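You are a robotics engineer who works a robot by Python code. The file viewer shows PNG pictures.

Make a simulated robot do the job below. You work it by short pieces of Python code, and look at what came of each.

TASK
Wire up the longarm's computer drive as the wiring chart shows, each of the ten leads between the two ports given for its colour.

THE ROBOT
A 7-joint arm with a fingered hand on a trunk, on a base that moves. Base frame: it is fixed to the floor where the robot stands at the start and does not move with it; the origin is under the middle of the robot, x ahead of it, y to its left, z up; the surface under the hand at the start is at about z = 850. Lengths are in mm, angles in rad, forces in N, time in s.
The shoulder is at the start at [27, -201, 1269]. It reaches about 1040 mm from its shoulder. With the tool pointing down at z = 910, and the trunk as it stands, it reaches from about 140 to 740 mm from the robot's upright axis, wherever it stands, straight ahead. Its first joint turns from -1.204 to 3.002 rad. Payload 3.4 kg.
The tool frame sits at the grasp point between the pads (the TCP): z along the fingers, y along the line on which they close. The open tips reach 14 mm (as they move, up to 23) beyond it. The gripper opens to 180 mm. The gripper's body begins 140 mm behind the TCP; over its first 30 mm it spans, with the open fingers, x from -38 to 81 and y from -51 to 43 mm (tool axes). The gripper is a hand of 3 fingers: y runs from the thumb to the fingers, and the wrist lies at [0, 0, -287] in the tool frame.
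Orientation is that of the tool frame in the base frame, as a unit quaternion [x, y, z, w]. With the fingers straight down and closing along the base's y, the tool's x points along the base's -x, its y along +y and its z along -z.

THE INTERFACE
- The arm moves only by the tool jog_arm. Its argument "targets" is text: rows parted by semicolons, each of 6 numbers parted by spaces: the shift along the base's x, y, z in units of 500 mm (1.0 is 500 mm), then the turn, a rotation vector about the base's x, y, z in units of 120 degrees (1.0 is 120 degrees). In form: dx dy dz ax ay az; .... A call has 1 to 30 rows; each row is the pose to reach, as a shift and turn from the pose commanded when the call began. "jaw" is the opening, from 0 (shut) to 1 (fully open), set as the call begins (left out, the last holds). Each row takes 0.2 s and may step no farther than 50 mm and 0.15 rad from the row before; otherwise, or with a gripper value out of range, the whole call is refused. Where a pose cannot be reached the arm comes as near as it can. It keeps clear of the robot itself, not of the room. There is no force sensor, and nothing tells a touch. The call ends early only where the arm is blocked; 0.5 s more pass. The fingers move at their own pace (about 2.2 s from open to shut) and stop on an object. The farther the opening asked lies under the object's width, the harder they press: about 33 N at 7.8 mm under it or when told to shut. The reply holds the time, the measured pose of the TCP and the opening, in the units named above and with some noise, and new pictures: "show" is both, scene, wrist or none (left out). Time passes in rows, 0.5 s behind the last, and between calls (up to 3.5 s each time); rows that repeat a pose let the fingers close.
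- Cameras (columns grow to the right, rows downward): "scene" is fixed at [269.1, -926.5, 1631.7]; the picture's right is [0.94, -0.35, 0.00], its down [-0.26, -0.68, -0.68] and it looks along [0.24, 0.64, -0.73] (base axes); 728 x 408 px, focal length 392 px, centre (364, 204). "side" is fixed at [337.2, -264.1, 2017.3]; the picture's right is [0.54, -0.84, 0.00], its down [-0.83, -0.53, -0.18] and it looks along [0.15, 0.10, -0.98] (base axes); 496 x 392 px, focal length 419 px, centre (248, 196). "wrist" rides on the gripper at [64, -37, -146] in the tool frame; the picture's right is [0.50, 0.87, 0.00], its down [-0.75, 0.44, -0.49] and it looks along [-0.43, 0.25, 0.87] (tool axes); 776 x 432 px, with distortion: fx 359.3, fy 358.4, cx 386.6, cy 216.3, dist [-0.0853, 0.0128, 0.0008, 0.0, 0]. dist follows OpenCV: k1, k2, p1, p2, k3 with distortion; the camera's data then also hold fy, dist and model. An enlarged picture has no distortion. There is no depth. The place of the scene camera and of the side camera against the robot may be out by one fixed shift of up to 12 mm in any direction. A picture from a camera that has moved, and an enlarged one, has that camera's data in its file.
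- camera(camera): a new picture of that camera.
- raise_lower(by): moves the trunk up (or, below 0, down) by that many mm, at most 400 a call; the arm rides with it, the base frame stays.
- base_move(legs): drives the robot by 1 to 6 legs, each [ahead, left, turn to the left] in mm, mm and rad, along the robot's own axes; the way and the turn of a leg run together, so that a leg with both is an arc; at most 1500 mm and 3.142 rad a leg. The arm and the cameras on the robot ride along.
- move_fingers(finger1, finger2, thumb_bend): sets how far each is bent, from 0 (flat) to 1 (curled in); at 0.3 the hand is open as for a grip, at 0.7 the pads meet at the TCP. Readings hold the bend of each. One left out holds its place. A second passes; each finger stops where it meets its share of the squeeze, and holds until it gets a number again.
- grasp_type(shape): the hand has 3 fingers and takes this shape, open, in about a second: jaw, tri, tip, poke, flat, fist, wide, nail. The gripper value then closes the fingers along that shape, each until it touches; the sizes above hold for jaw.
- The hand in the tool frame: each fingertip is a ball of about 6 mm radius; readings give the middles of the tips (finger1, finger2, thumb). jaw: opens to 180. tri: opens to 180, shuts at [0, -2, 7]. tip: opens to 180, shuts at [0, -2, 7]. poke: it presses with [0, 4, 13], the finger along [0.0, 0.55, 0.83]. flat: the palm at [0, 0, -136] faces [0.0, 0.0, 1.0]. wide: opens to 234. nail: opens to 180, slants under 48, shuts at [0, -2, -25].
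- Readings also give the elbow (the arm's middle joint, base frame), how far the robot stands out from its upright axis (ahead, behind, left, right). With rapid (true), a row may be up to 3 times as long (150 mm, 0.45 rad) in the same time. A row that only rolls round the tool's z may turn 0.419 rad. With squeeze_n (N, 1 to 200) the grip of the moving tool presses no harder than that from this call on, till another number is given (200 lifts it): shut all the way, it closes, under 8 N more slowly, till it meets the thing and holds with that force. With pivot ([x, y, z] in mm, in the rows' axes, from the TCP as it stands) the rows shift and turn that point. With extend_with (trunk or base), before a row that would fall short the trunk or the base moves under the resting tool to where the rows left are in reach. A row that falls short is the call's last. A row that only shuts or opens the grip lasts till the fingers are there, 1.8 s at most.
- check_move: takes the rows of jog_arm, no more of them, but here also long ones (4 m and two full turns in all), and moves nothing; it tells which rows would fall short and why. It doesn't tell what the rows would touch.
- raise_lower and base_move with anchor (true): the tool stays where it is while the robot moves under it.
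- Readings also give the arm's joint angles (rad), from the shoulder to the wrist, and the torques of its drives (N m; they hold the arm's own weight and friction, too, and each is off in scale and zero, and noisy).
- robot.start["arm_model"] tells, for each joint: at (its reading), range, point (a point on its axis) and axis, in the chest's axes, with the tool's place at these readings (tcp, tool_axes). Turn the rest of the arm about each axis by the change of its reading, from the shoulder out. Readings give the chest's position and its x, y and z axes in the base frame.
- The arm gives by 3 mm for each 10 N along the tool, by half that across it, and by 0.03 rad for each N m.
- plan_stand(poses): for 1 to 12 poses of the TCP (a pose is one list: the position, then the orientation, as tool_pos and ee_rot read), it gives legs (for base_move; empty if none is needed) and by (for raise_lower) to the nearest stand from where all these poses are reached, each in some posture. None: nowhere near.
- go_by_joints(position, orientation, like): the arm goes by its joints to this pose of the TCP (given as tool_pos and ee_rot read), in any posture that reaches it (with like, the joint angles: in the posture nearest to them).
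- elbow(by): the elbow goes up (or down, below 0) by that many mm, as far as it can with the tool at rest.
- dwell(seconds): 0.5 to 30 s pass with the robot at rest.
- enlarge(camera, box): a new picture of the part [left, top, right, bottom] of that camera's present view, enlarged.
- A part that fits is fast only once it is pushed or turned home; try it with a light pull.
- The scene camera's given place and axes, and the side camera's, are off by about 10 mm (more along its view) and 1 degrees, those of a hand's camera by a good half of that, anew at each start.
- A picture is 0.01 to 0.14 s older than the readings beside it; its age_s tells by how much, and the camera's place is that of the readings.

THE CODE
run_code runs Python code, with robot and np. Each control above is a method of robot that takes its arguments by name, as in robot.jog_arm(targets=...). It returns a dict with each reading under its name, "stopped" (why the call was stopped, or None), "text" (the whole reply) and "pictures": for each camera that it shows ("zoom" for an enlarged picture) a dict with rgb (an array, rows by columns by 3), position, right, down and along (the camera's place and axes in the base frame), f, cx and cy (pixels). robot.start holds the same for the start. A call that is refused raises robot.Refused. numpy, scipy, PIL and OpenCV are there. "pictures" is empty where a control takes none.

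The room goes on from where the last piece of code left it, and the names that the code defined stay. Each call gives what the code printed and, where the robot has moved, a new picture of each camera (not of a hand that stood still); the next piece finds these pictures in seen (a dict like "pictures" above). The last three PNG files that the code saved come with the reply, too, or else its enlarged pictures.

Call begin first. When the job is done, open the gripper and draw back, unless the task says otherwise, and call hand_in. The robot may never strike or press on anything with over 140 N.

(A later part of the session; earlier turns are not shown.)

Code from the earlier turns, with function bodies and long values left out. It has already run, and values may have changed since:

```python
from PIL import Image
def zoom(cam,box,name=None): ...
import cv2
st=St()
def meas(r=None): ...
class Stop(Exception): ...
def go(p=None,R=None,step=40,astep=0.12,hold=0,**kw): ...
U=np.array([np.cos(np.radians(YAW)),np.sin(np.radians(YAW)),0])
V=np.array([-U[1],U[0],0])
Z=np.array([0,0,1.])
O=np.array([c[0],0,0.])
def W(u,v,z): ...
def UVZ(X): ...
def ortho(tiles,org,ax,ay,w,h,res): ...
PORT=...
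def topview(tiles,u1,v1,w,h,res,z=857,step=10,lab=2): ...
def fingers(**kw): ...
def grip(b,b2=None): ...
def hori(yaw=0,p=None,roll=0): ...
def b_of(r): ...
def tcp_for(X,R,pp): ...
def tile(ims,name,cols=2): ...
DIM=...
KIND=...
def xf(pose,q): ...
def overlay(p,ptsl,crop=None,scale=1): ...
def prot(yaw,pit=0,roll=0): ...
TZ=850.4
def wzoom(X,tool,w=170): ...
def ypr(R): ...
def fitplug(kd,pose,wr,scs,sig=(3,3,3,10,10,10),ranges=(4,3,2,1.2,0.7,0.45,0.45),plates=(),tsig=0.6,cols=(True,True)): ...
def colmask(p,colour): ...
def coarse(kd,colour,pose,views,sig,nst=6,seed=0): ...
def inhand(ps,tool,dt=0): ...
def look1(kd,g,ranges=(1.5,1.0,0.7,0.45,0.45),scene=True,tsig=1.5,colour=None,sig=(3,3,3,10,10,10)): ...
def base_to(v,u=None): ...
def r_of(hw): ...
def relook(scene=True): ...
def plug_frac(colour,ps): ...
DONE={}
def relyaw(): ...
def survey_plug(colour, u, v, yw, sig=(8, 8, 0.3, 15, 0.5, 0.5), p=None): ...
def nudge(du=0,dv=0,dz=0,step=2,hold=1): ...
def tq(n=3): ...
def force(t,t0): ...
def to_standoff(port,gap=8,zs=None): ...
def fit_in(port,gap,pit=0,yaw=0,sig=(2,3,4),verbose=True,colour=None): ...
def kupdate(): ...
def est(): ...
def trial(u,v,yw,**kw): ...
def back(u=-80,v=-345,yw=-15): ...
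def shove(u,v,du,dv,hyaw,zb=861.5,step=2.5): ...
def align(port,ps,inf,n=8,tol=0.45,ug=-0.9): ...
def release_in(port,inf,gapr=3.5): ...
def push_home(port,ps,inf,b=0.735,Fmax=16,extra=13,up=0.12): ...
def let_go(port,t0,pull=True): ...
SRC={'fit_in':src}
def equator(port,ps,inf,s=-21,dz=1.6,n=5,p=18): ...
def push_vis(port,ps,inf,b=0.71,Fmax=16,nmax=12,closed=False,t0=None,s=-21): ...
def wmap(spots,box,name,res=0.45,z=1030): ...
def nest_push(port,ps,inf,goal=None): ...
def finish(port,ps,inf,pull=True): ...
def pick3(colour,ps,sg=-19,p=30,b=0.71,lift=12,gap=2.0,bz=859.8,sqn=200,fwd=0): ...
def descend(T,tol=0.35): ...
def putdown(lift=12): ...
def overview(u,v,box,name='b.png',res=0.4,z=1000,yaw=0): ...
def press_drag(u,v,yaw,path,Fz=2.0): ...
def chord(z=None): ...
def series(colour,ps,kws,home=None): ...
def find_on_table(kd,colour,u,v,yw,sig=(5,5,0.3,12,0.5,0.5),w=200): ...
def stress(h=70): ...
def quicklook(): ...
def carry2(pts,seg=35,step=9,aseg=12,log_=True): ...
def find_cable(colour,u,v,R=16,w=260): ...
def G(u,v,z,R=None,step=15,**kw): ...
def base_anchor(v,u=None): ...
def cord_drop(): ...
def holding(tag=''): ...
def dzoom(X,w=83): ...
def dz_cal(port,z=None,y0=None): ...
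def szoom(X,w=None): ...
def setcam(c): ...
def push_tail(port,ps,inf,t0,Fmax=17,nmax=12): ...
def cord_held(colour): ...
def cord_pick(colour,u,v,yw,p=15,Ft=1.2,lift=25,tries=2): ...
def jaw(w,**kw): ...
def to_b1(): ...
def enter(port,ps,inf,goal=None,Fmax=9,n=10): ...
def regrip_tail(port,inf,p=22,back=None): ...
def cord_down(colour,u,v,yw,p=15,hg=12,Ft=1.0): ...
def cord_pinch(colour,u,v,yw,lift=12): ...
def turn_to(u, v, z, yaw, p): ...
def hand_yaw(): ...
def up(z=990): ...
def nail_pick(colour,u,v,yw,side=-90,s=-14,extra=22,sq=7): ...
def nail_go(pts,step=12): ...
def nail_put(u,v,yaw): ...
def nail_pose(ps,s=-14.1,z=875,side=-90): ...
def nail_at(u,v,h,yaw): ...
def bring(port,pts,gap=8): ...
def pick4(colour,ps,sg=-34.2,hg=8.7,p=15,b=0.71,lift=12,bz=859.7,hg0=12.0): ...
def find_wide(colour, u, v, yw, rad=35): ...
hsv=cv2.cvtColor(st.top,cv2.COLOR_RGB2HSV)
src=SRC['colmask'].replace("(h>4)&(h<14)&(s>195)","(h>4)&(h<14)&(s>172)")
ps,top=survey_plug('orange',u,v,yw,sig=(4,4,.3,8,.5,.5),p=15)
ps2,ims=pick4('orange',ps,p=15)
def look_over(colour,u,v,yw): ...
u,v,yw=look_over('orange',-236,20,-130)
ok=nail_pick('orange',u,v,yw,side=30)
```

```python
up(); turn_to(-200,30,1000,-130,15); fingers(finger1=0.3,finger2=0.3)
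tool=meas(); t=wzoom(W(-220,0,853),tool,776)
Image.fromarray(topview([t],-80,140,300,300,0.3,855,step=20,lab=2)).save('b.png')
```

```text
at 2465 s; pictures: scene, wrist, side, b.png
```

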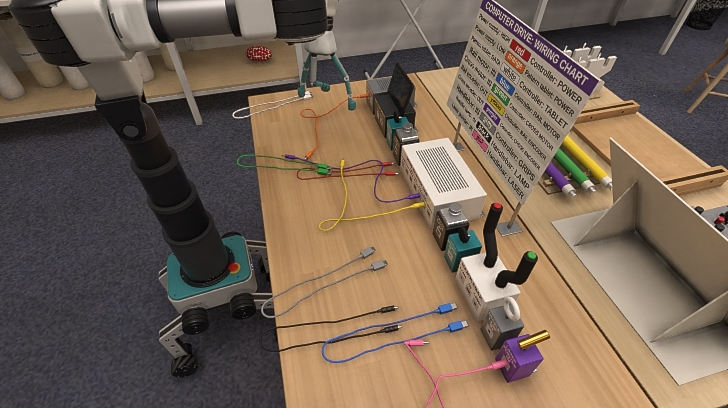

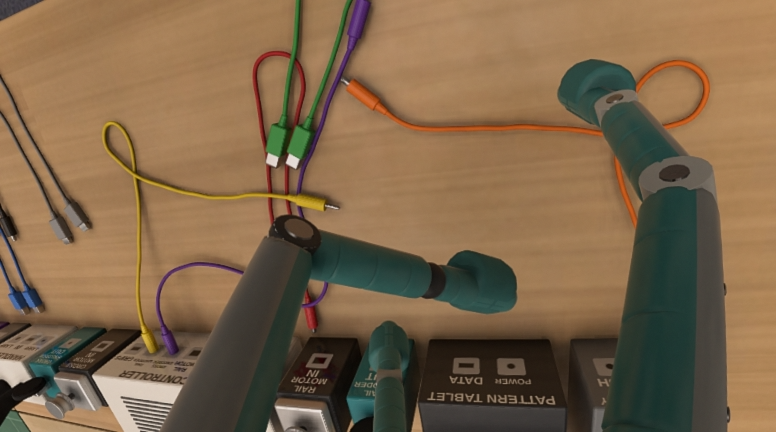

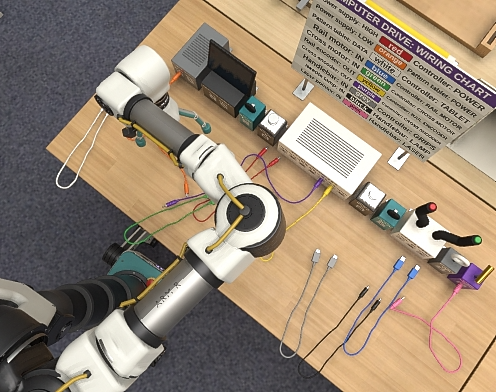

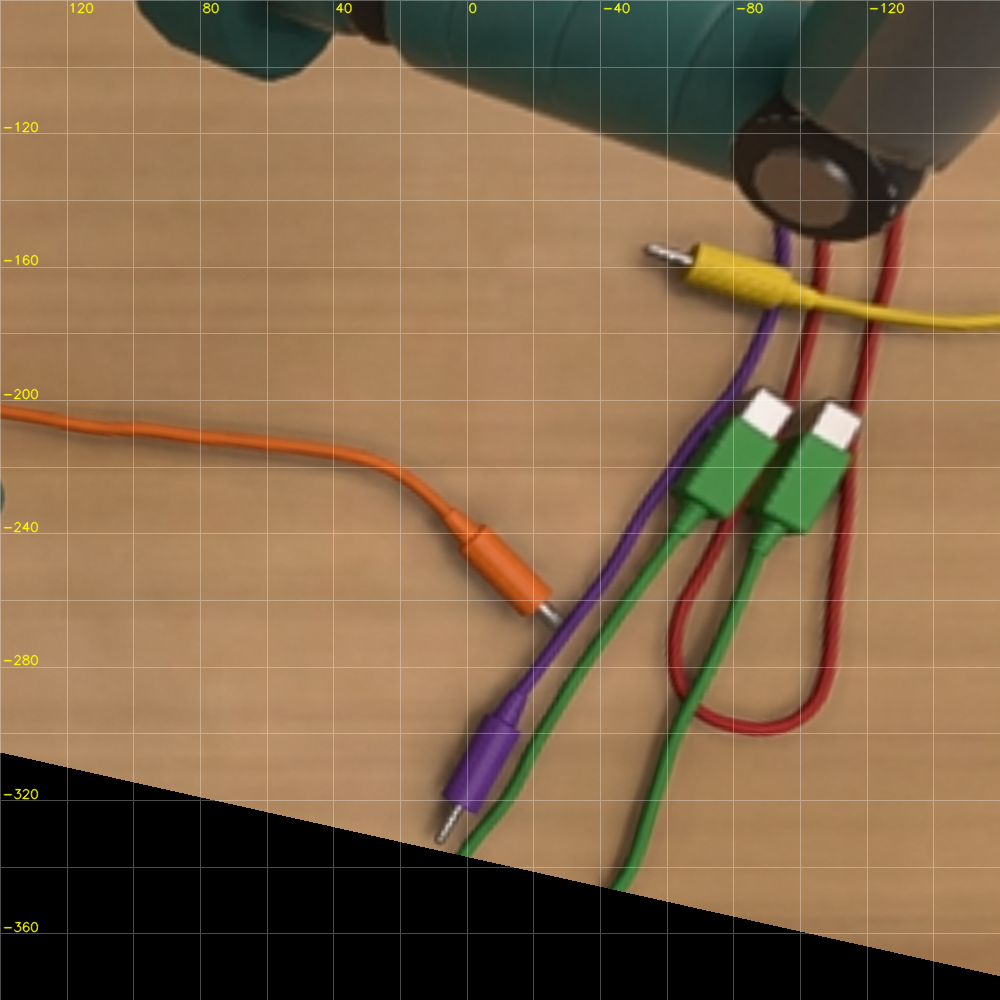

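```python
ok=nail_pick('orange',-261,-22,-134,side=90,s=-16); print(ok)
ims=list(st.dbg)
if ok:
    nail_go([(-268,-57,18,-127)],step=8)
    p,R=nail_at(-268,-57,9,-127); go(st.p+p-est(),R,step=3); go(st.p+nail_at(-268,-57,5,-127)[0]-est(),step=2); ims.append(zoom('wrist',[280,110,540,310]))
    jaw(30); jaw(30); go(st.p+Z*40,step=10); ims.append(zoom('wrist',[280,110,540,310]))
tile(ims[1:],'a.png',2)
```

```text
orange at [-259.7  -19.7  855.3] yaw -135.4 inl 0.77 score 368
nail down 858.1 [-1.1  0.7 -1.7] shut [[9.9, 5.6, -26.0], [-10.7, 6.4, -25.5], [0.2, -12.9, -25.1]] lifted [[9.9, 5.6, -26.0], [-10.7, 6.4, -25.5], [0.2, -12.9, -25.1]] 13.8
True
[-264.  -35.  852.] 14.3 [ 1.44  0.63 -2.1   2.16  1.11 -1.15 -0.75]
at 2497 s; pictures: scene, wrist, side, a.png
```

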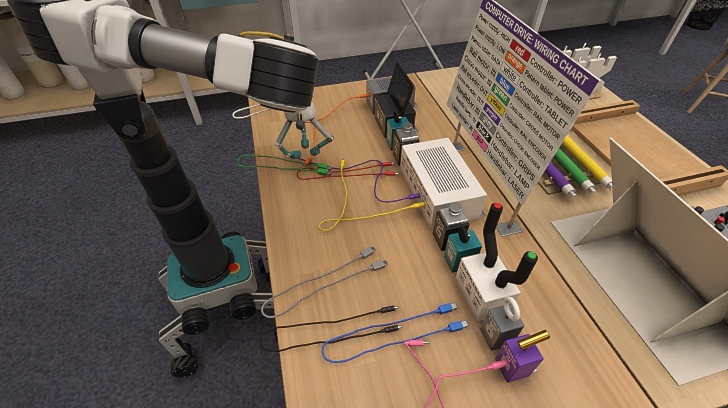

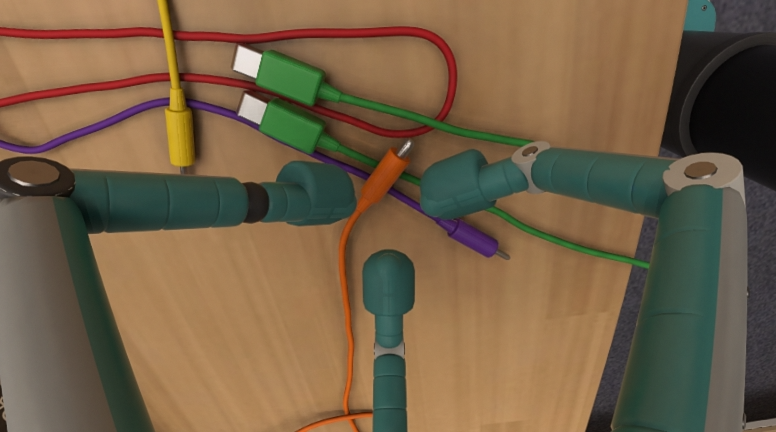

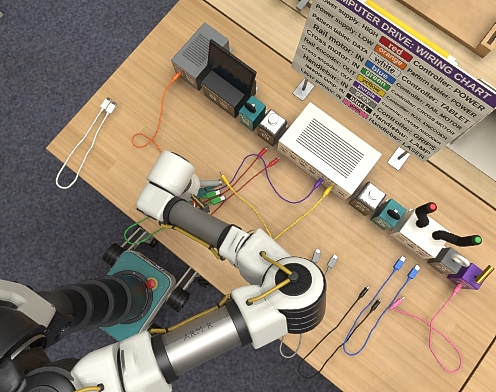

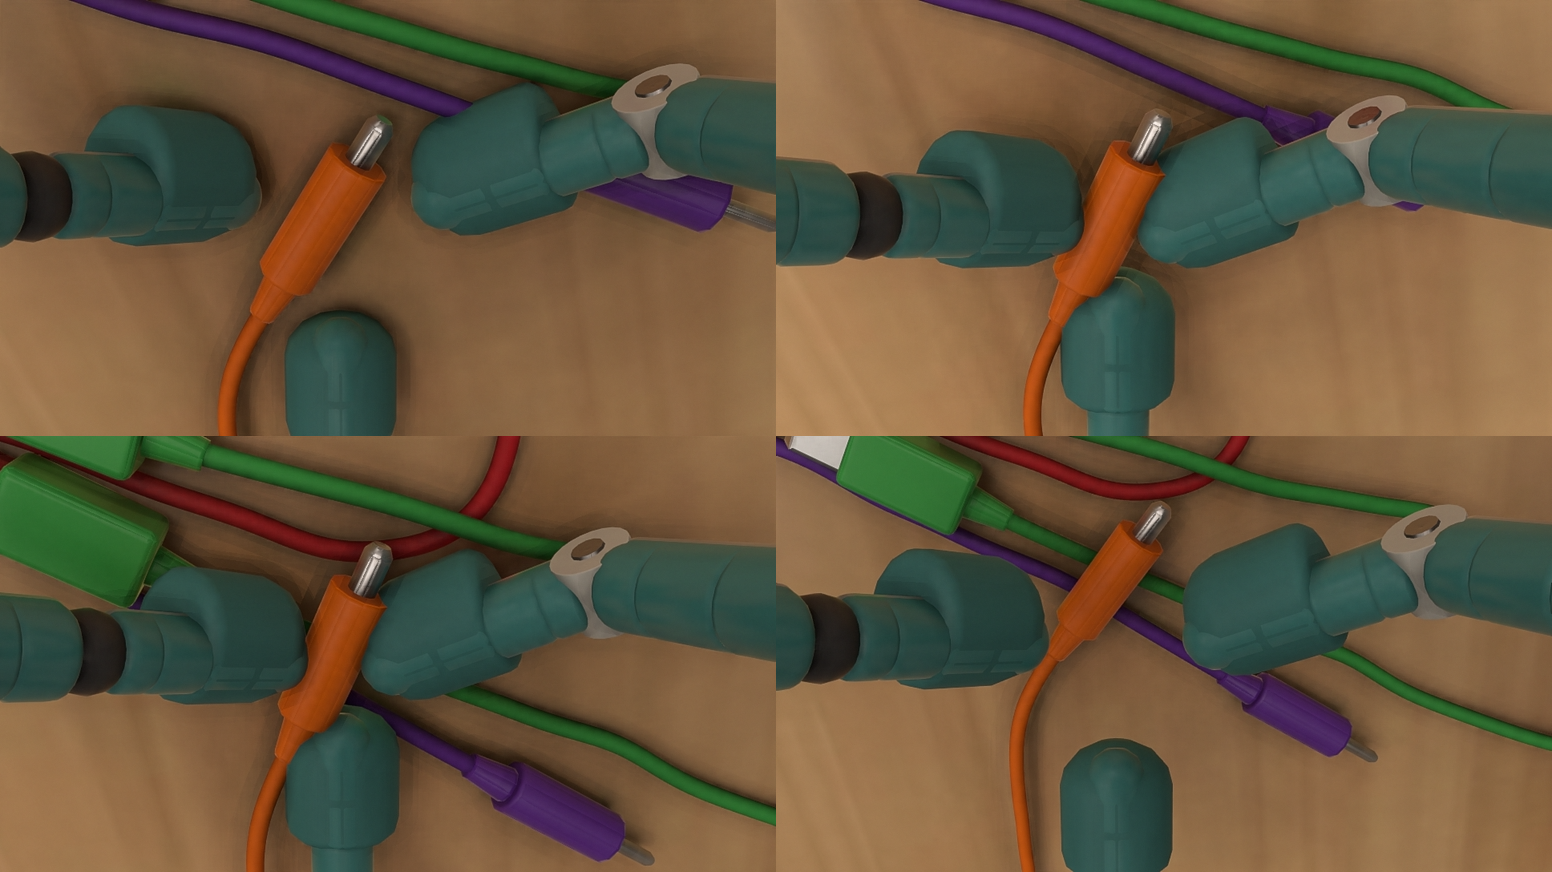

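```python
st.dz=0
def find_on_table(kd,colour,u,v,yw,sig=(5,5,0.3,12,0.5,0.5),w=200):
    tool=meas(); g=(W(u,v,TZ+DIM[kd]['hh']+0.1+st.dz),prot(yw)); wz_=wzoom(xf(g,[-12,0,0]),tool,w)
    g,sc=coarse(kd,colour,g,[wz_],sig)
    ps,inf=fitplug(kd,g,[wz_],[],sig=(3,3,0.5,8,1,1),ranges=(1.5,1,0.6,0.45),tsig=0.01)
    print(colour,'at',UVZ(ps[0]).round(1),'yaw %.1f inl %.2f score %.0f'%(ypr(ps[1])[0],inf['inl'],sc)); im=overlay(wz_,inf['pts'],(400,400))
    if sc<120: tile([im,wz_],'a.png',2); raise Stop('plug not found')
    return ps,im
up(); to_b1(); turn_to(-235,-10,960,-135,18); st.dz=3.8
ps,top=survey_plug('orange',-272,-56,-135,p=18)
ps2,ims=pick4('orange',ps,p=18,bz=860.3,sg=-35); st.dz=0
tile([top]+ims[1:]+st.dbg,'a.png',2)
```

```text
[[36.5, 21.2, 8.4], [-36.9, 20.9, 6.6], [0.2, 53.0, -37.1]]
orange at [-268.   -57.9  860.3] yaw -129.1 inl 0.66 score 427
  blocked area left/right mm2 [124.9375, 122.0625]
orange at [-268.6  -57.9  860.9] yaw -128.8 inl 0.52 score 442
err [ 0.1  0.7 -0.1] bz 860.2 F [0.1 0.1 0.1] closed [[5.8, 0.7, 7.5], [-6.4, 0.6, 6.4]] lifted [[5.8, 0.7, 7.5], [-6.4, 0.6, 6.4]]
plug [-271.   -60.1  870.8] ypr [-128.2   -2.6   -0. ] inl 0.59 balls [-35.4  -5.5  -1.4] [-35.6   6.7  -0.4]
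frac 0.94 relyaw 0.3
at 2531 s; pictures: scene, wrist, side, a.png
```

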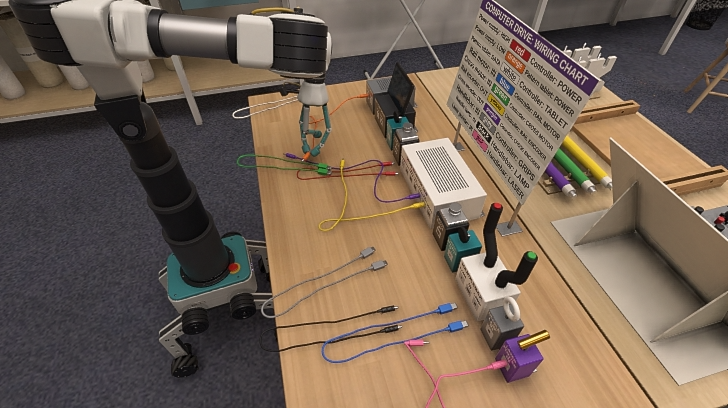

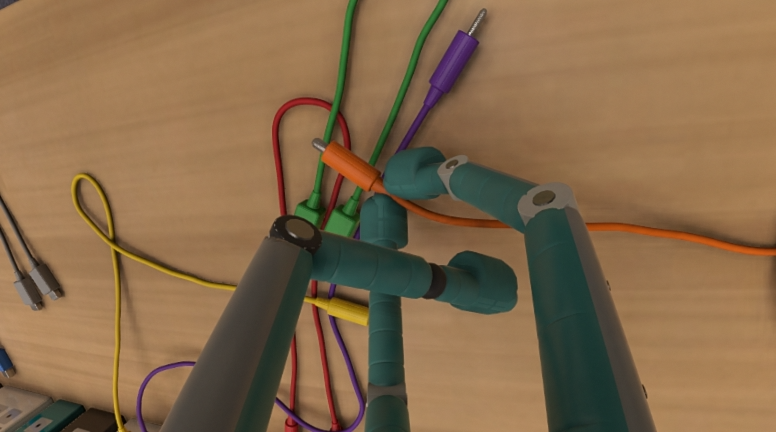

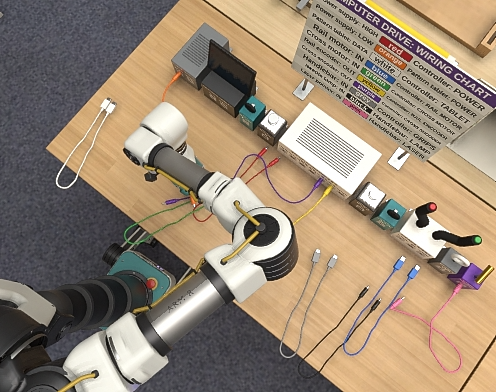

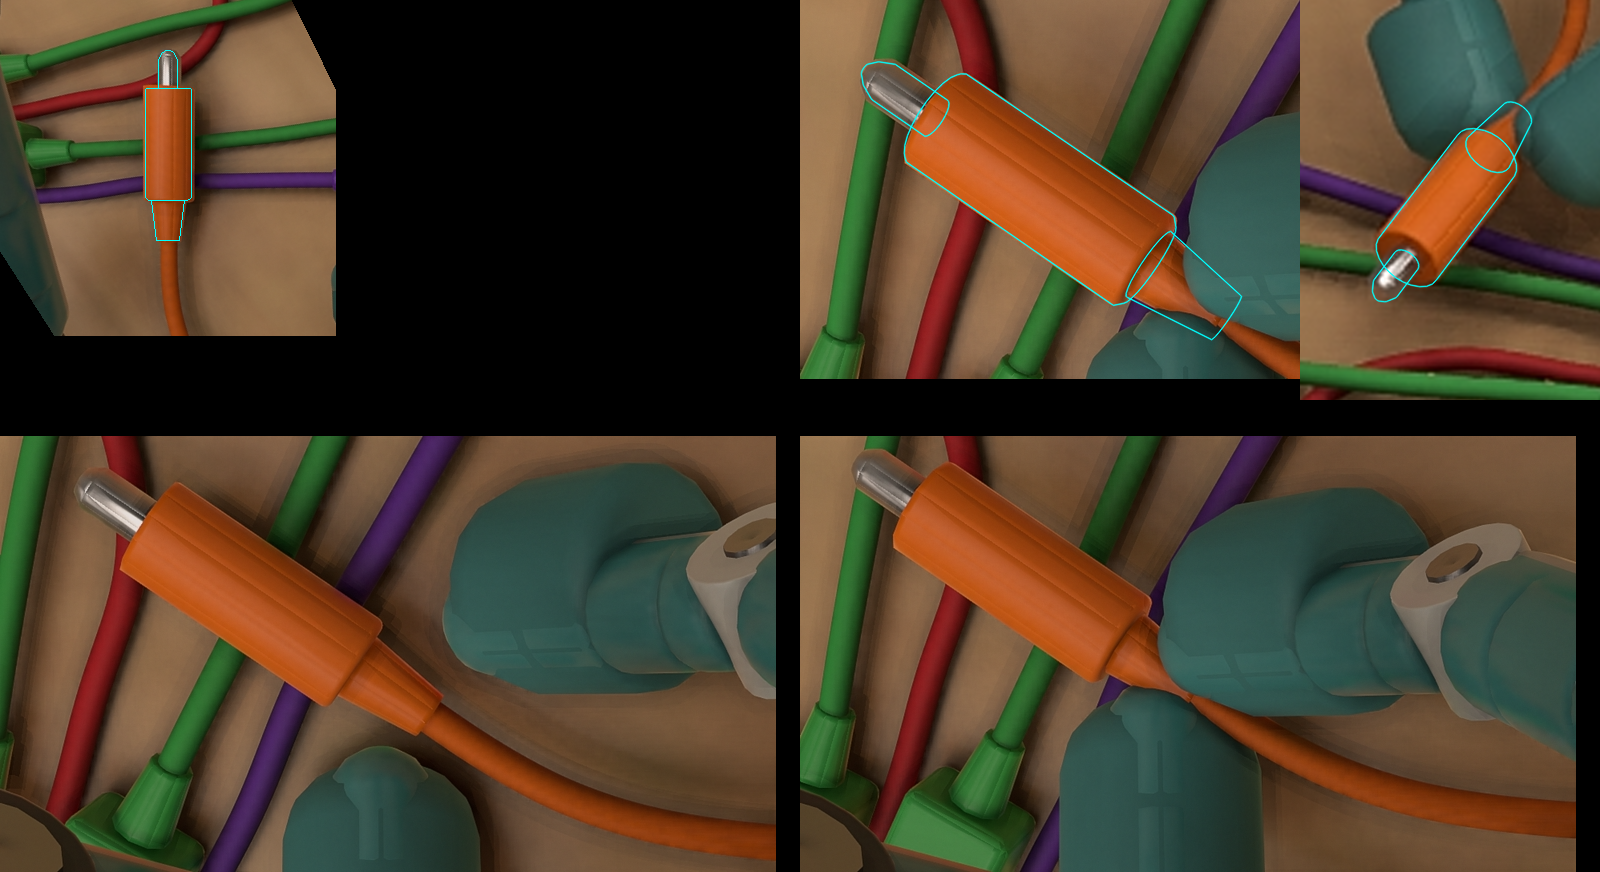

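```python
def bring(port,pts,gap=8):
    quicklook(); carry2(pts+[(-50,PORT[port],889,0)],seg=45,step=12,aseg=18)
    ps,im=relook(); ps,inf,im=to_standoff(port,gap=gap); ps,inf,ims=align(port,ps,inf); return ps,inf,[im]+ims[-1:]
ps,inf,ims=bring('tab_power',[(-230,0,890,-100),(-160,50,890,-55),(-100,80,890,-20)])
ps,inf,ims2,t0=enter('tab_power',ps,inf,goal=4,Fmax=6)
tile(ims+ims2[-1:],'a.png',1)
```

```text
relyaw [0.6, 0.6, 0.8, 0.7, 0.8, 0.6, 0.4, 0.2, -0.1]
plug [-50.4  95.6 888.8] ypr [-1.2 -4.4  0. ] inl 0.88 balls [-35.2  -5.6  -0.5] [-35.7   6.6   0.4]
tip [-8.6  5.3 -0.5] root [-18.1   5.4  -0.8] ypr [-0.6  2.  -0.1] inl 0.85 ncc 0.70 dt [ 1.3 -0.4 -1.1] [-0.   0.1] balls [-35.3  -6.3   1.1] [-35.9   5.9   2.1]
tip [-5.8  1.  -1.1] root [-15.3   1.1  -1.4] ypr [-0.7  2.3 -0.1] inl 0.83 ncc 0.70 dt [1.2 0.  0.1] [-0.  0.] balls [-35.6  -6.4   1.4] [-36.3   5.8   2.4]
tip [-3.3 -1.   1.6] root [-12.8  -0.9   1.2] ypr [-0.9  2.6 -0.1] inl 0.81 ncc 0.69 dt [ 0.8 -0.8 -0.4] [-0.   0.1] balls [-35.6  -6.5   1.7] [-36.4   5.7   2.7]
tip [-2.7 -0.7  0.8] root [-12.2  -0.6   0.3] ypr [-0.9  2.6 -0.1] inl 0.80 ncc 0.69 dt [ 0.3 -1.5 -0.1] [-0.   0.1] balls [-35.7  -6.5   1.6] [-36.4   5.7   2.6]
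tip [-2.2  0.6 -0.4] root [-11.7   0.8  -0.9] ypr [-0.9  2.8 -0.1] inl 0.81 ncc 0.69 dt [ 0.3 -1.1 -0.5] [-0.   0.1] balls [-35.7  -6.5   1.8] [-36.4   5.6   2.8]
tip [-1.2 -0.5 -0. ] root [-10.7  -0.3  -0.5] ypr [-0.9  2.8 -0.1] inl 0.83 ncc 0.70 dt [-0.  -1.1 -0.5] [-0.   0.1] balls [-35.7  -6.6   1.8] [-36.4   5.6   2.8]
tip [-0.2 -0.  -1. ] root [-9.7  0.1 -1.4] ypr [-0.9  2.6 -0.1] inl 0.83 ncc 0.68 dt [ 0.9 -0.9  0.4] [-0.   0.1] balls [-35.7  -6.5   1.6] [-36.4   5.7   2.6]
tip [-0.7  0.5 -0.6] root [-10.2   0.6  -1. ] ypr [-0.9  2.5 -0.1] inl 0.84 ncc 0.69 dt [ 0.6 -1.6 -0.5] [-0.   0.1] balls [-35.7  -6.5   1.6] [-36.4   5.7   2.6]
tip [ 0.2 -0.6  1. ] root [-9.3 -0.4  0.5] ypr [-1.7  3.2 -0.1] inl 0.83 ncc 0.70 dt [ 0.6 -1.3  0.3] [-0.  0.] balls [-35.7  -6.6   1.9] [-36.5   5.6   2.9]
tip [-0.4 -0.4 -0.8] root [-9.9 -0.2 -1. ] ypr [-1.   1.4 -0. ] inl 0.85 ncc 0.69 dt [ 0.8 -0.6  0.2] [-0.   0.1] balls [-36.8  -6.7   2.4] [-36.9   6.7   1.9]
     F [-1.1 -0.4  1.6] [[6.7, 3.2, 5.8], [-6.7, 2.9, 6.3]]
tip [ 1.  -0.6  0.6] root [-8.5 -0.3  0.2] ypr [-1.5  2.7 -0.1] inl 0.91 ncc 0.69 dt [ 0.2 -0.5  1.2] [-0.   0.1] balls [-36.4  -7.6   1.3] [-37.1   6.5   2.2]
     F [0.1 0.2 0.6] [[7.4, 3.2, 7.2], [-6.7, 2.9, 6.3]]
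tip [ 1.1 -0.8  1.3] root [-8.4 -0.4  0.8] ypr [-2.2  3.2 -0. ] inl 0.93 ncc 0.69 dt [ 0.8 -1.4  0.3] [-0.   0.1] balls [-35.   -7.1   2.2] [-37.4   5.5   2.5]
     F [ 1.8 -0.2  0.6] [[7.0, 2.6, 7.1], [-5.7, 4.0, 6.2]]
tip [ 3.6 -0.9  1.3] root [-5.8 -0.7  0.5] ypr [-1.3  4.6 -0.1] inl 0.90 ncc 0.66 dt [0.3 0.3 0.7] [-0.   0.1] balls [-36.   -6.8   2. ] [-36.1   5.5   2.5]
     F [ 3.  -0.1  0.1] [[6.7, 5.2, 7.4], [-5.6, 4.6, 7.0]]
gap 5.5 depth 4.0 yaw -5.3 pit -0.3 roll -0.0 off [-0.1  0.1] inl 0.89 ncc 0.67 score 675 dt [-0.5  1.   0.6] balls [-36.7  -9.2   0.4] [-38.2   5.8   1. ]
     F [2.9 0.  0.9] [[7.0, 3.4, 6.8], [-8.1, 2.9, 6.1]]
gap 5.3 depth 4.2 yaw 3.1 pit 4.2 roll -0.0 off [-0.6 -0.1] inl 0.84 ncc 0.65 score 588 dt [ 0.6 -0.7 -0. ] balls [-35.9  -6.7   3.2] [-35.4   4.8   4.3]
     F [ 4.8 -0.1 -0.2] [[8.4, 4.1, 7.4], [-3.1, 3.6, 6.3]]
at 2562 s; pictures: scene, wrist, side, a.png
```

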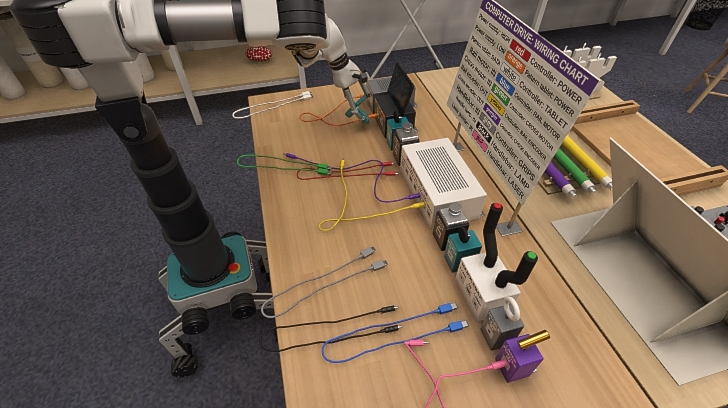

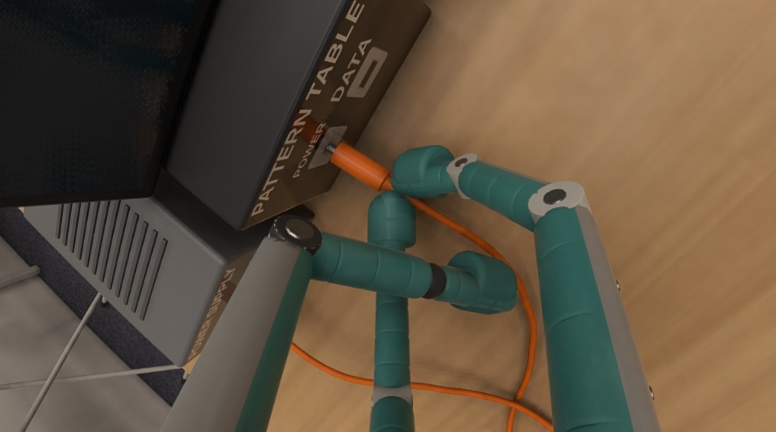

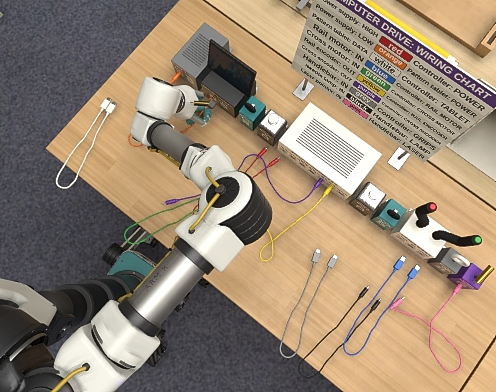

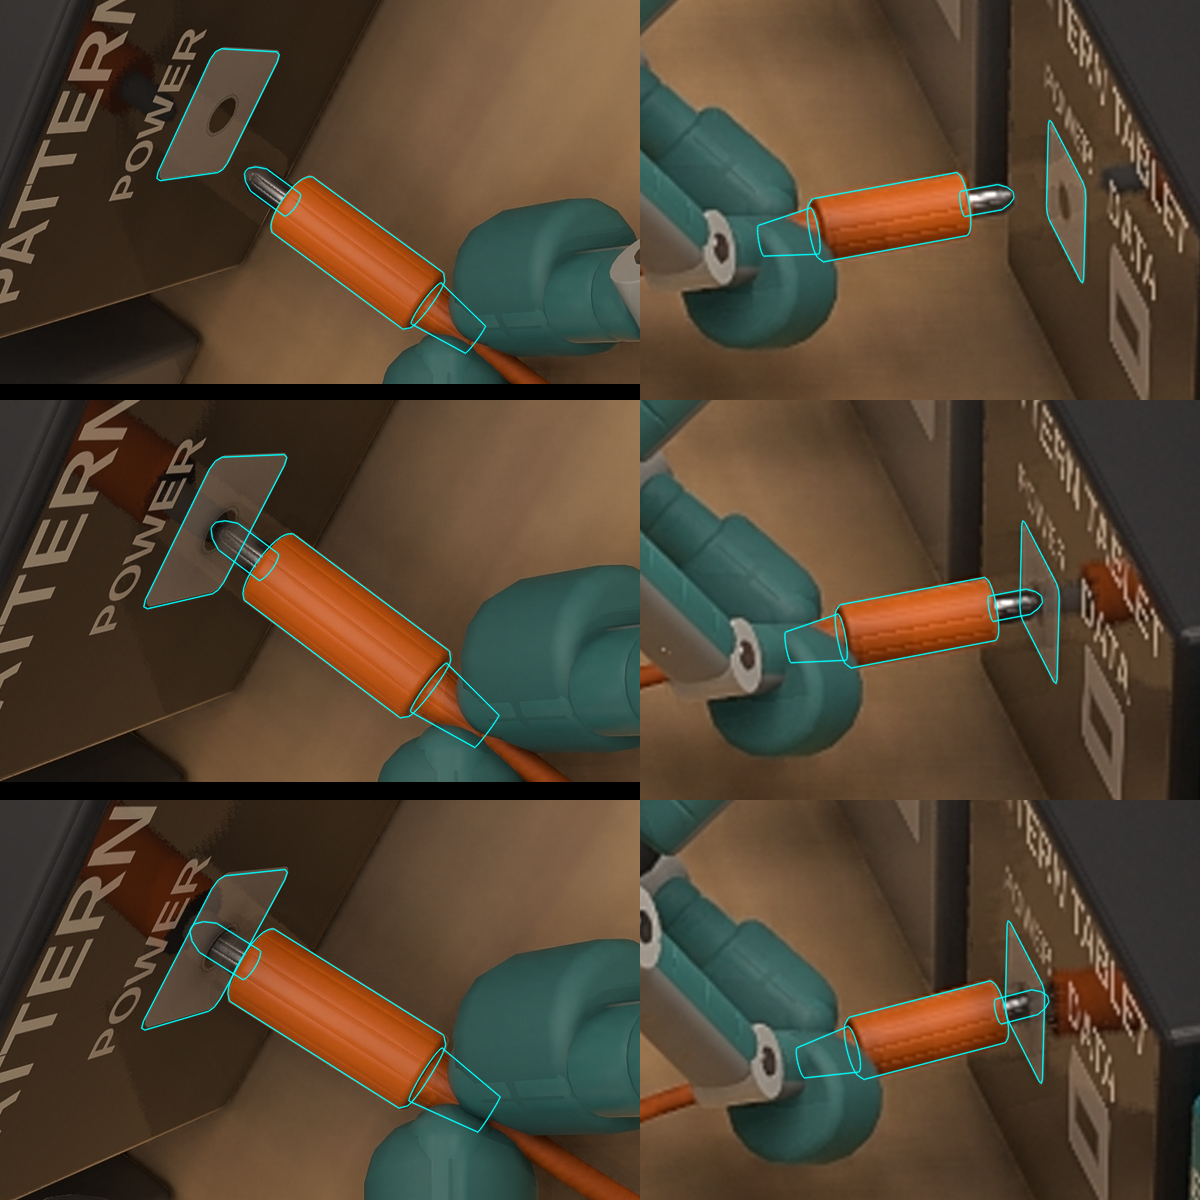

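```python
ps,inf,ims=push_tail('tab_power',ps,inf,t0)
tile(ims[-2:],'a.png',1)
```

```text
gap 5.3 depth 4.2 yaw 6.3 pit 7.9 roll 0.0 off [-0.6 -0.2] inl 0.90 ncc 0.65 score 480 dt [ 0.3 -1.3  0.2] balls [-32.9  -4.2   6.4] [-35.4   8.    6.4]
     F [ 2.7 -0.7  0.8] [[10.5, 3.6, 7.4], [-1.5, 6.9, 6.2]]
gap 6.2 depth 3.3 yaw -0.4 pit 9.6 roll 0.0 off [-0.4 -0.3] inl 0.88 ncc 0.63 score 541 dt [1.7 0.  0.8] balls [-32.8   1.3   9.7] [-25.6   7.3  11.8]
     F [-0.4 -2.1  0.6] [[1.4, 5.9, 5.5], [-4.4, -1.7, 5.1]]
at 2566 s; pictures: scene, wrist, side, a.png
```

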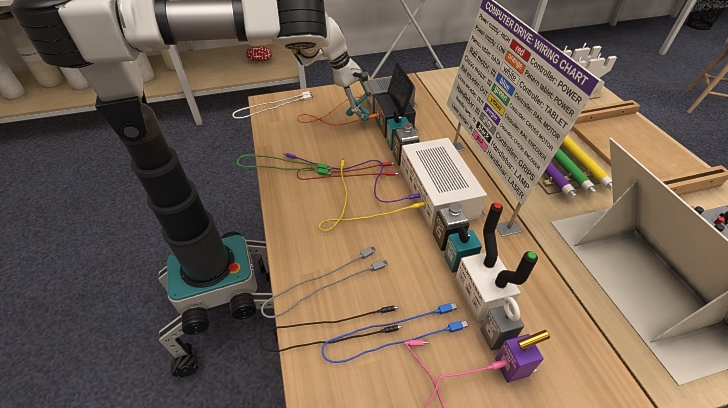

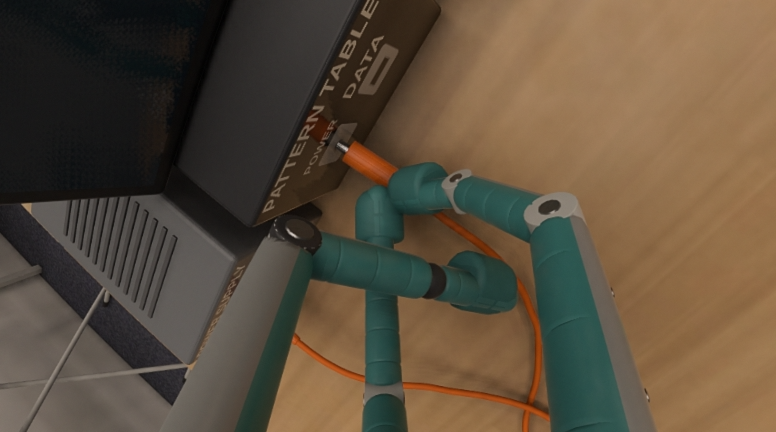

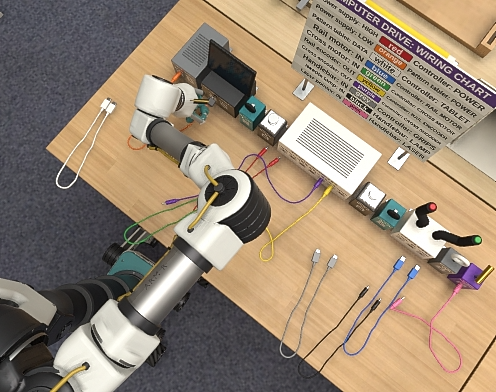

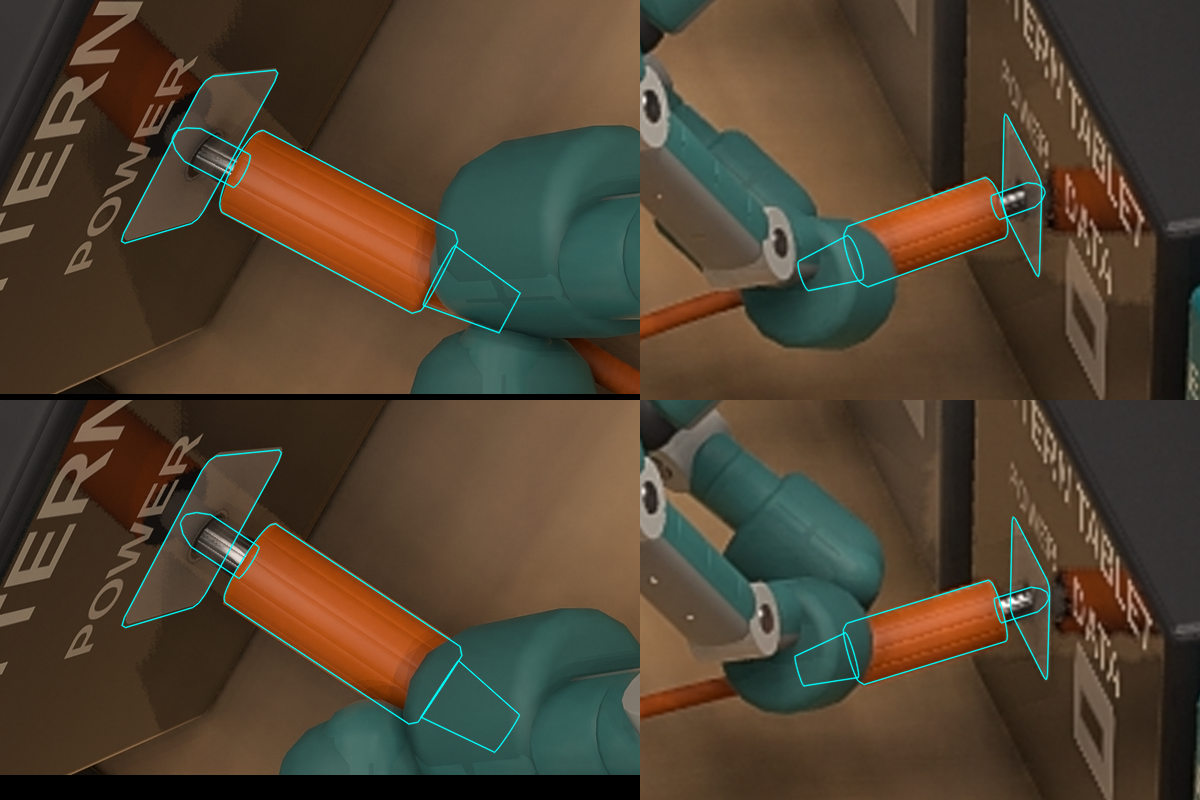

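```python
nudge(0,0,2.5,hold=0); grip(0.68); grip(b_of(r_of(5.8)+3.5)); st.last=robot.dwell(seconds=0.5)
ps,inf,im=fit_in('tab_power',6.2,10,0,sig=(1.5,3,3))
if inf['score']<150: tile([im],'a.png',1); raise Stop('lost')
ps,inf,im1=equator('tab_power',ps,inf,s=-21.5,p=14)
ps,inf,ims,t0=push_vis('tab_power',ps,inf,nmax=14)
tile([im1]+ims[-1:],'a.png',1)
```

```text
gap 6.5 depth 3.0 yaw -0.5 pit 7.2 roll -0.0 off [-0.4 -0.1] inl 0.83 ncc 0.62 score 651 dt [ 1.  -1.1  1.2] balls [-32.8 -13.8   6.6] [-32.6  16.9   7.1]
gap 6.5 depth 3.0 yaw -0.6 pit 7.6 roll -0.0 off [-0.5 -0.1] inl 0.83 ncc 0.56 score 582 dt [ 2.2 -1.4  0.5] balls [-25.1 -16.3   2. ] [-24.2  14.4   2.3]
gap 6.3 depth 3.2 yaw -0.9 pit 8.6 roll 0.0 off [-0.3 -0.1] inl 0.81 ncc 0.54 score 603 dt [ 1.8 -1.6  1.6] balls [-23.8 -16.5  -0.6] [-23.   14.2  -0.3]
  residual [ 0.3  0.6 -0.2]
  closed [[9.3, 2.7, 8.2], [-8.6, 2.6, 8.0]] [ 3.9 -0.   1.2]
gap 6.2 depth 3.3 yaw -0.4 pit 6.8 roll -0.0 off [-0.4 -0.1] inl 0.73 ncc 0.54 score 405 dt [ 1.  -0.5 -0.3] balls [-20.2  -8.9  -1. ] [-20.3   9.   -1. ]
gap 6.0 depth 3.5 yaw -2.7 pit 2.9 roll 0.0 off [-0.2 -0. ] inl 0.77 ncc 0.53 score 368 dt [ 1.2 -1.4 -0.6] balls [-20.7 -10.    0. ] [-19.7   8.8   0.5]
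     F [ 4.3 -0.1  1.2] [[10.1, 4.4, 8.1], [-8.6, 2.6, 8.0]]
gap 5.6 depth 3.9 yaw -0.6 pit 1.6 roll 0.0 off [-0.3 -0. ] inl 0.74 ncc 0.47 score 342 dt [ 1.  -0.6 -0.3] balls [-20.6  -9.1   0.8] [-20.2   8.7   0.2]
     F [ 5.7 -0.7  1.5] [[9.1, 4.4, 7.7], [-8.7, 4.0, 8.3]]
gap 4.8 depth 4.7 yaw -1.8 pit 2.2 roll 0.0 off [-0.3 -0.1] inl 0.68 ncc 0.44 score 326 dt [1.8 0.5 0.5] balls [-20.4  -8.7   3.1] [-21.2   9.1   1.7]
     F [ 7.6 -0.2  1.5] [[8.0, 5.7, 6.8], [-9.8, 6.3, 7.9]]
gap 4.4 depth 5.1 yaw -1.9 pit 1.0 roll 0.0 off [-0.3 -0.3] inl 0.74 ncc 0.45 score 314 dt [-0.1 -0.9  0. ] balls [-20.3 -11.2   4.8] [-19.9   7.8   3.9]
     F [ 9.6 -0.7  1.3] [[9.6, 7.2, 7.3], [-9.4, 6.6, 8.4]]
gap 3.8 depth 5.7 yaw 1.8 pit 0.9 roll 0.0 off [-0.7 -0.2] inl 0.70 ncc 0.38 score 269 dt [ 1.3 -0.6  0.1] balls [-20.5 -10.2   3.4] [-20.3   7.9   2.6]
     F [11.1  0.1  0.8] [[9.5, 8.1, 7.4], [-8.6, 8.7, 8.0]]
gap 3.6 depth 5.9 yaw 0.2 pit 0.2 roll 0.0 off [-0.6 -0.3] inl 0.65 ncc 0.42 score 277 dt [ 1.5 -0.3  0.4] balls [-20.1 -10.2   2.8] [-19.7   7.8   3.3]
     F [12.   0.2  0.9] [[9.4, 9.1, 8.5], [-8.6, 8.7, 8.0]]
gap -0.3 depth 9.8 yaw -0.4 pit 1.2 roll -0.0 off [0.1 0.1] inl 0.77 ncc 0.28 score 273 dt [ 0.  -1.1 -0.5] balls [-21.  -10.5   3.5] [-20.8   7.5   4.1]
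     F [10.7 -0.2  1.4] [[9.4, 9.1, 8.5], [-8.6, 8.7, 8.0]]
gap -2.0 depth 11.5 yaw -7.7 pit -3.0 roll -0.0 off [-0.5 -0.3] inl 0.47 ncc 0.55 score 158 dt [2.7 3.1 1.1] balls [-18.9  -7.7   2.4] [-21.   10.2   2.9]
     F [12.4  0.1  1.4] [[9.4, 9.1, 8.5], [-8.6, 8.7, 8.0]]
at 2585 s; pictures: scene, wrist, side, a.png
```

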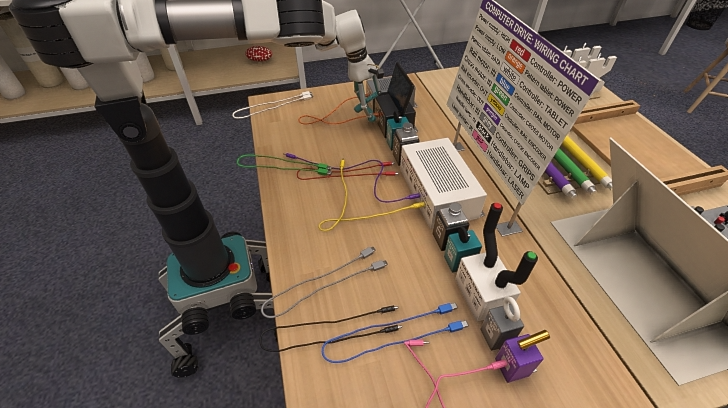

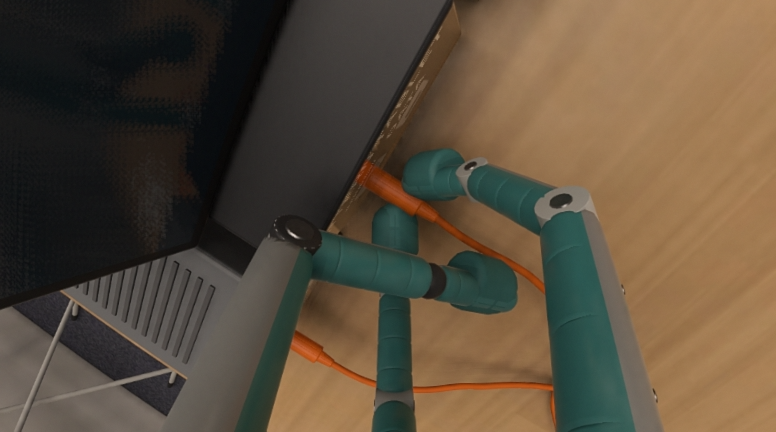

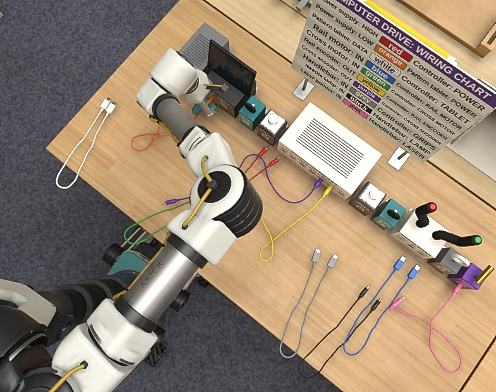

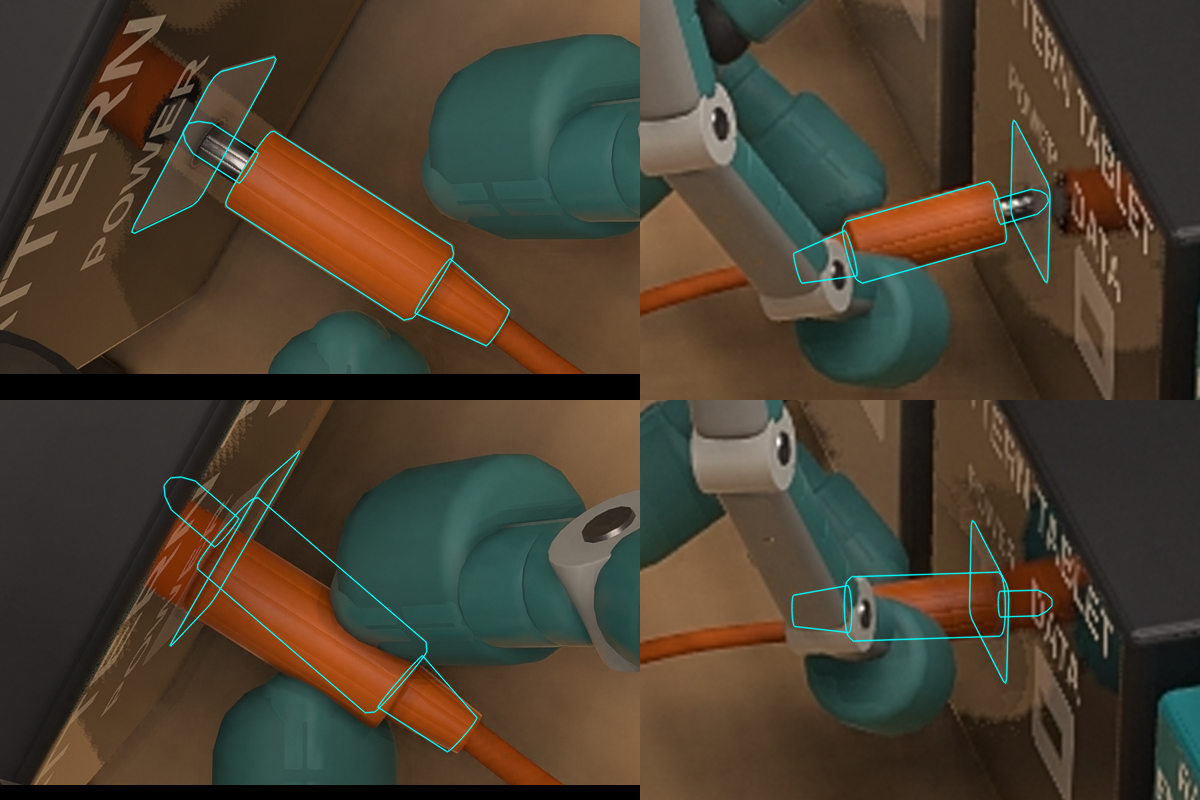

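```python
ps,inf,im=let_go('tab_power',t0); DONE['tab_power']='orange'
go(st.p+Z*40-U*30,step=15)
overview(-150,-90,(20,-330,80,-300))
tile([im],'a.png',1)
```

```text
pull [-2.9 -1.3  2.7]
gap 0.2 depth 9.3 yaw 1.3 pit -3.6 roll -0.0 off [-0.4  0. ] inl 0.85 ncc 0.73 score 750 dt [ 1.3 -1.2  0.3] balls [-46.9 -17.8  22.7] [-45.6  12.6  22.8]
at 2600 s; pictures: scene, wrist, side, b.png, a.png
```

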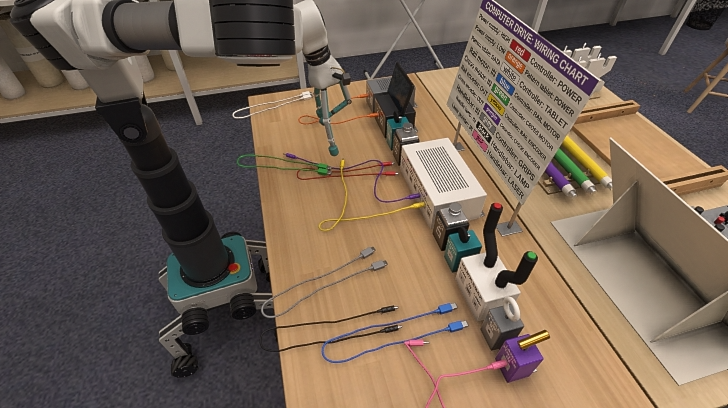

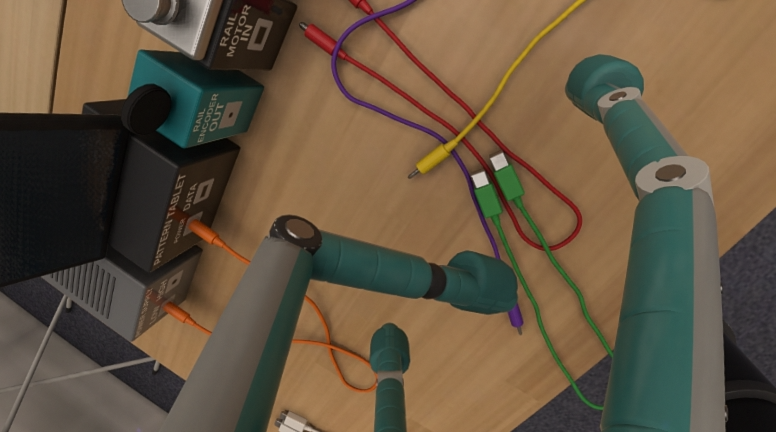

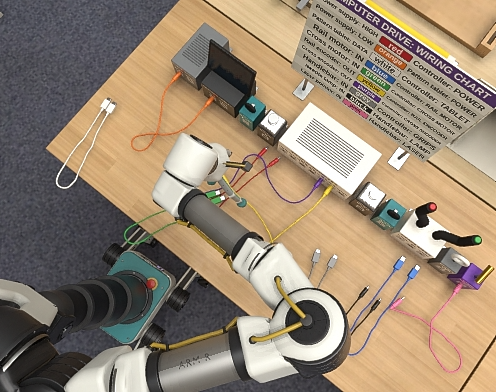

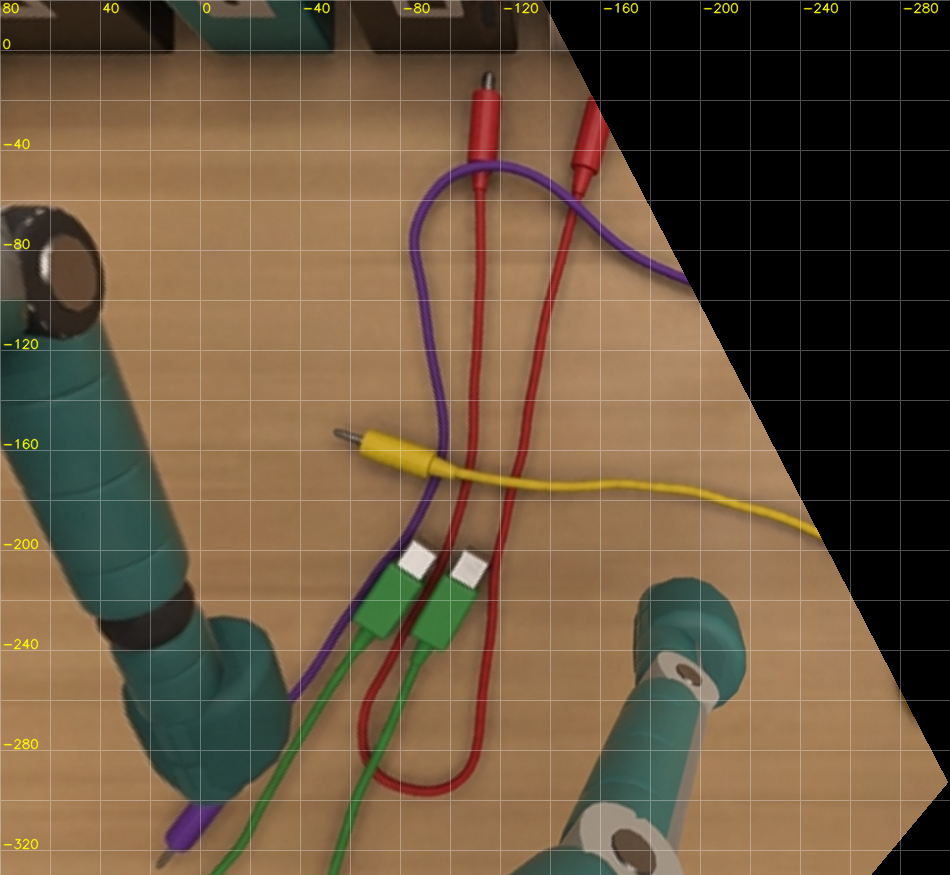

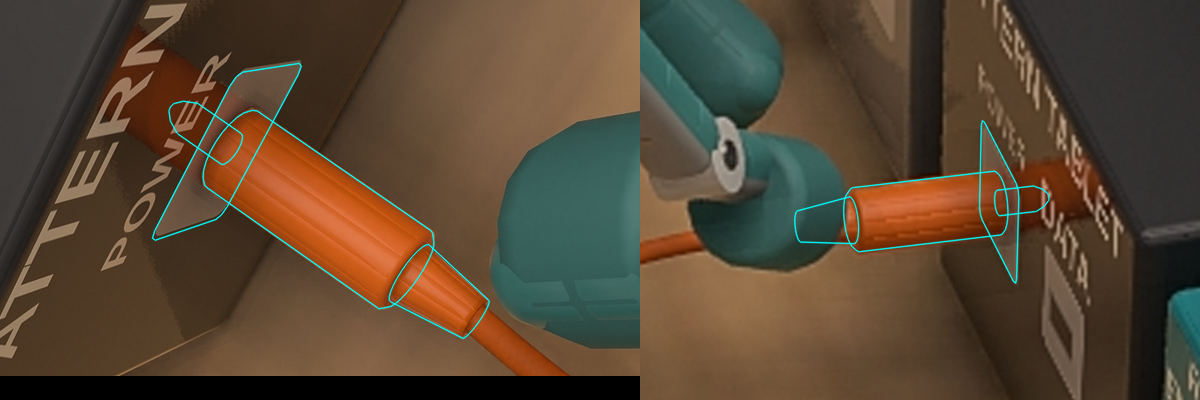

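```python
base_to(-130,u=-730); st.kb=None; st.dz=0.8
ok=nail_pick('yellow',-157,-66,70,side=-150,s=-11); st.dz=0; print(ok)
ims=list(st.dbg[1:])
if ok:
    nail_go([(-170,-110,80,70),(-190,-200,220,80),(-170,-280,400,90)],step=18); st.last=robot.dwell(seconds=1.0)
tile(ims,'a.png',2)
```

```text
base None [-53.7, -50.2, -0.001] (array([-729.68, -123.27]), -0.001) tool [-204.27 -203.99 1003.1 ]
yellow at [-157.7  -65.8  856.3] yaw 71.4 inl 0.71 score 314
nail down 858.5 [-0.1  1.2 -2.9] shut [[12.6, 7.3, -23.7], [-8.7, 3.0, -26.1], [-0.2, -11.1, -26.0]] lifted [[12.6, 7.3, -23.7], [-8.7, 3.0, -26.1], [-0.2, -11.1, -26.0]] 10.8
True
[-164. -305. 1231.] 10.6 [ 2.13  0.84 -1.86  1.86  1.95 -1.59 -1.02]
at 2635 s; pictures: scene, wrist, side, a.png
```

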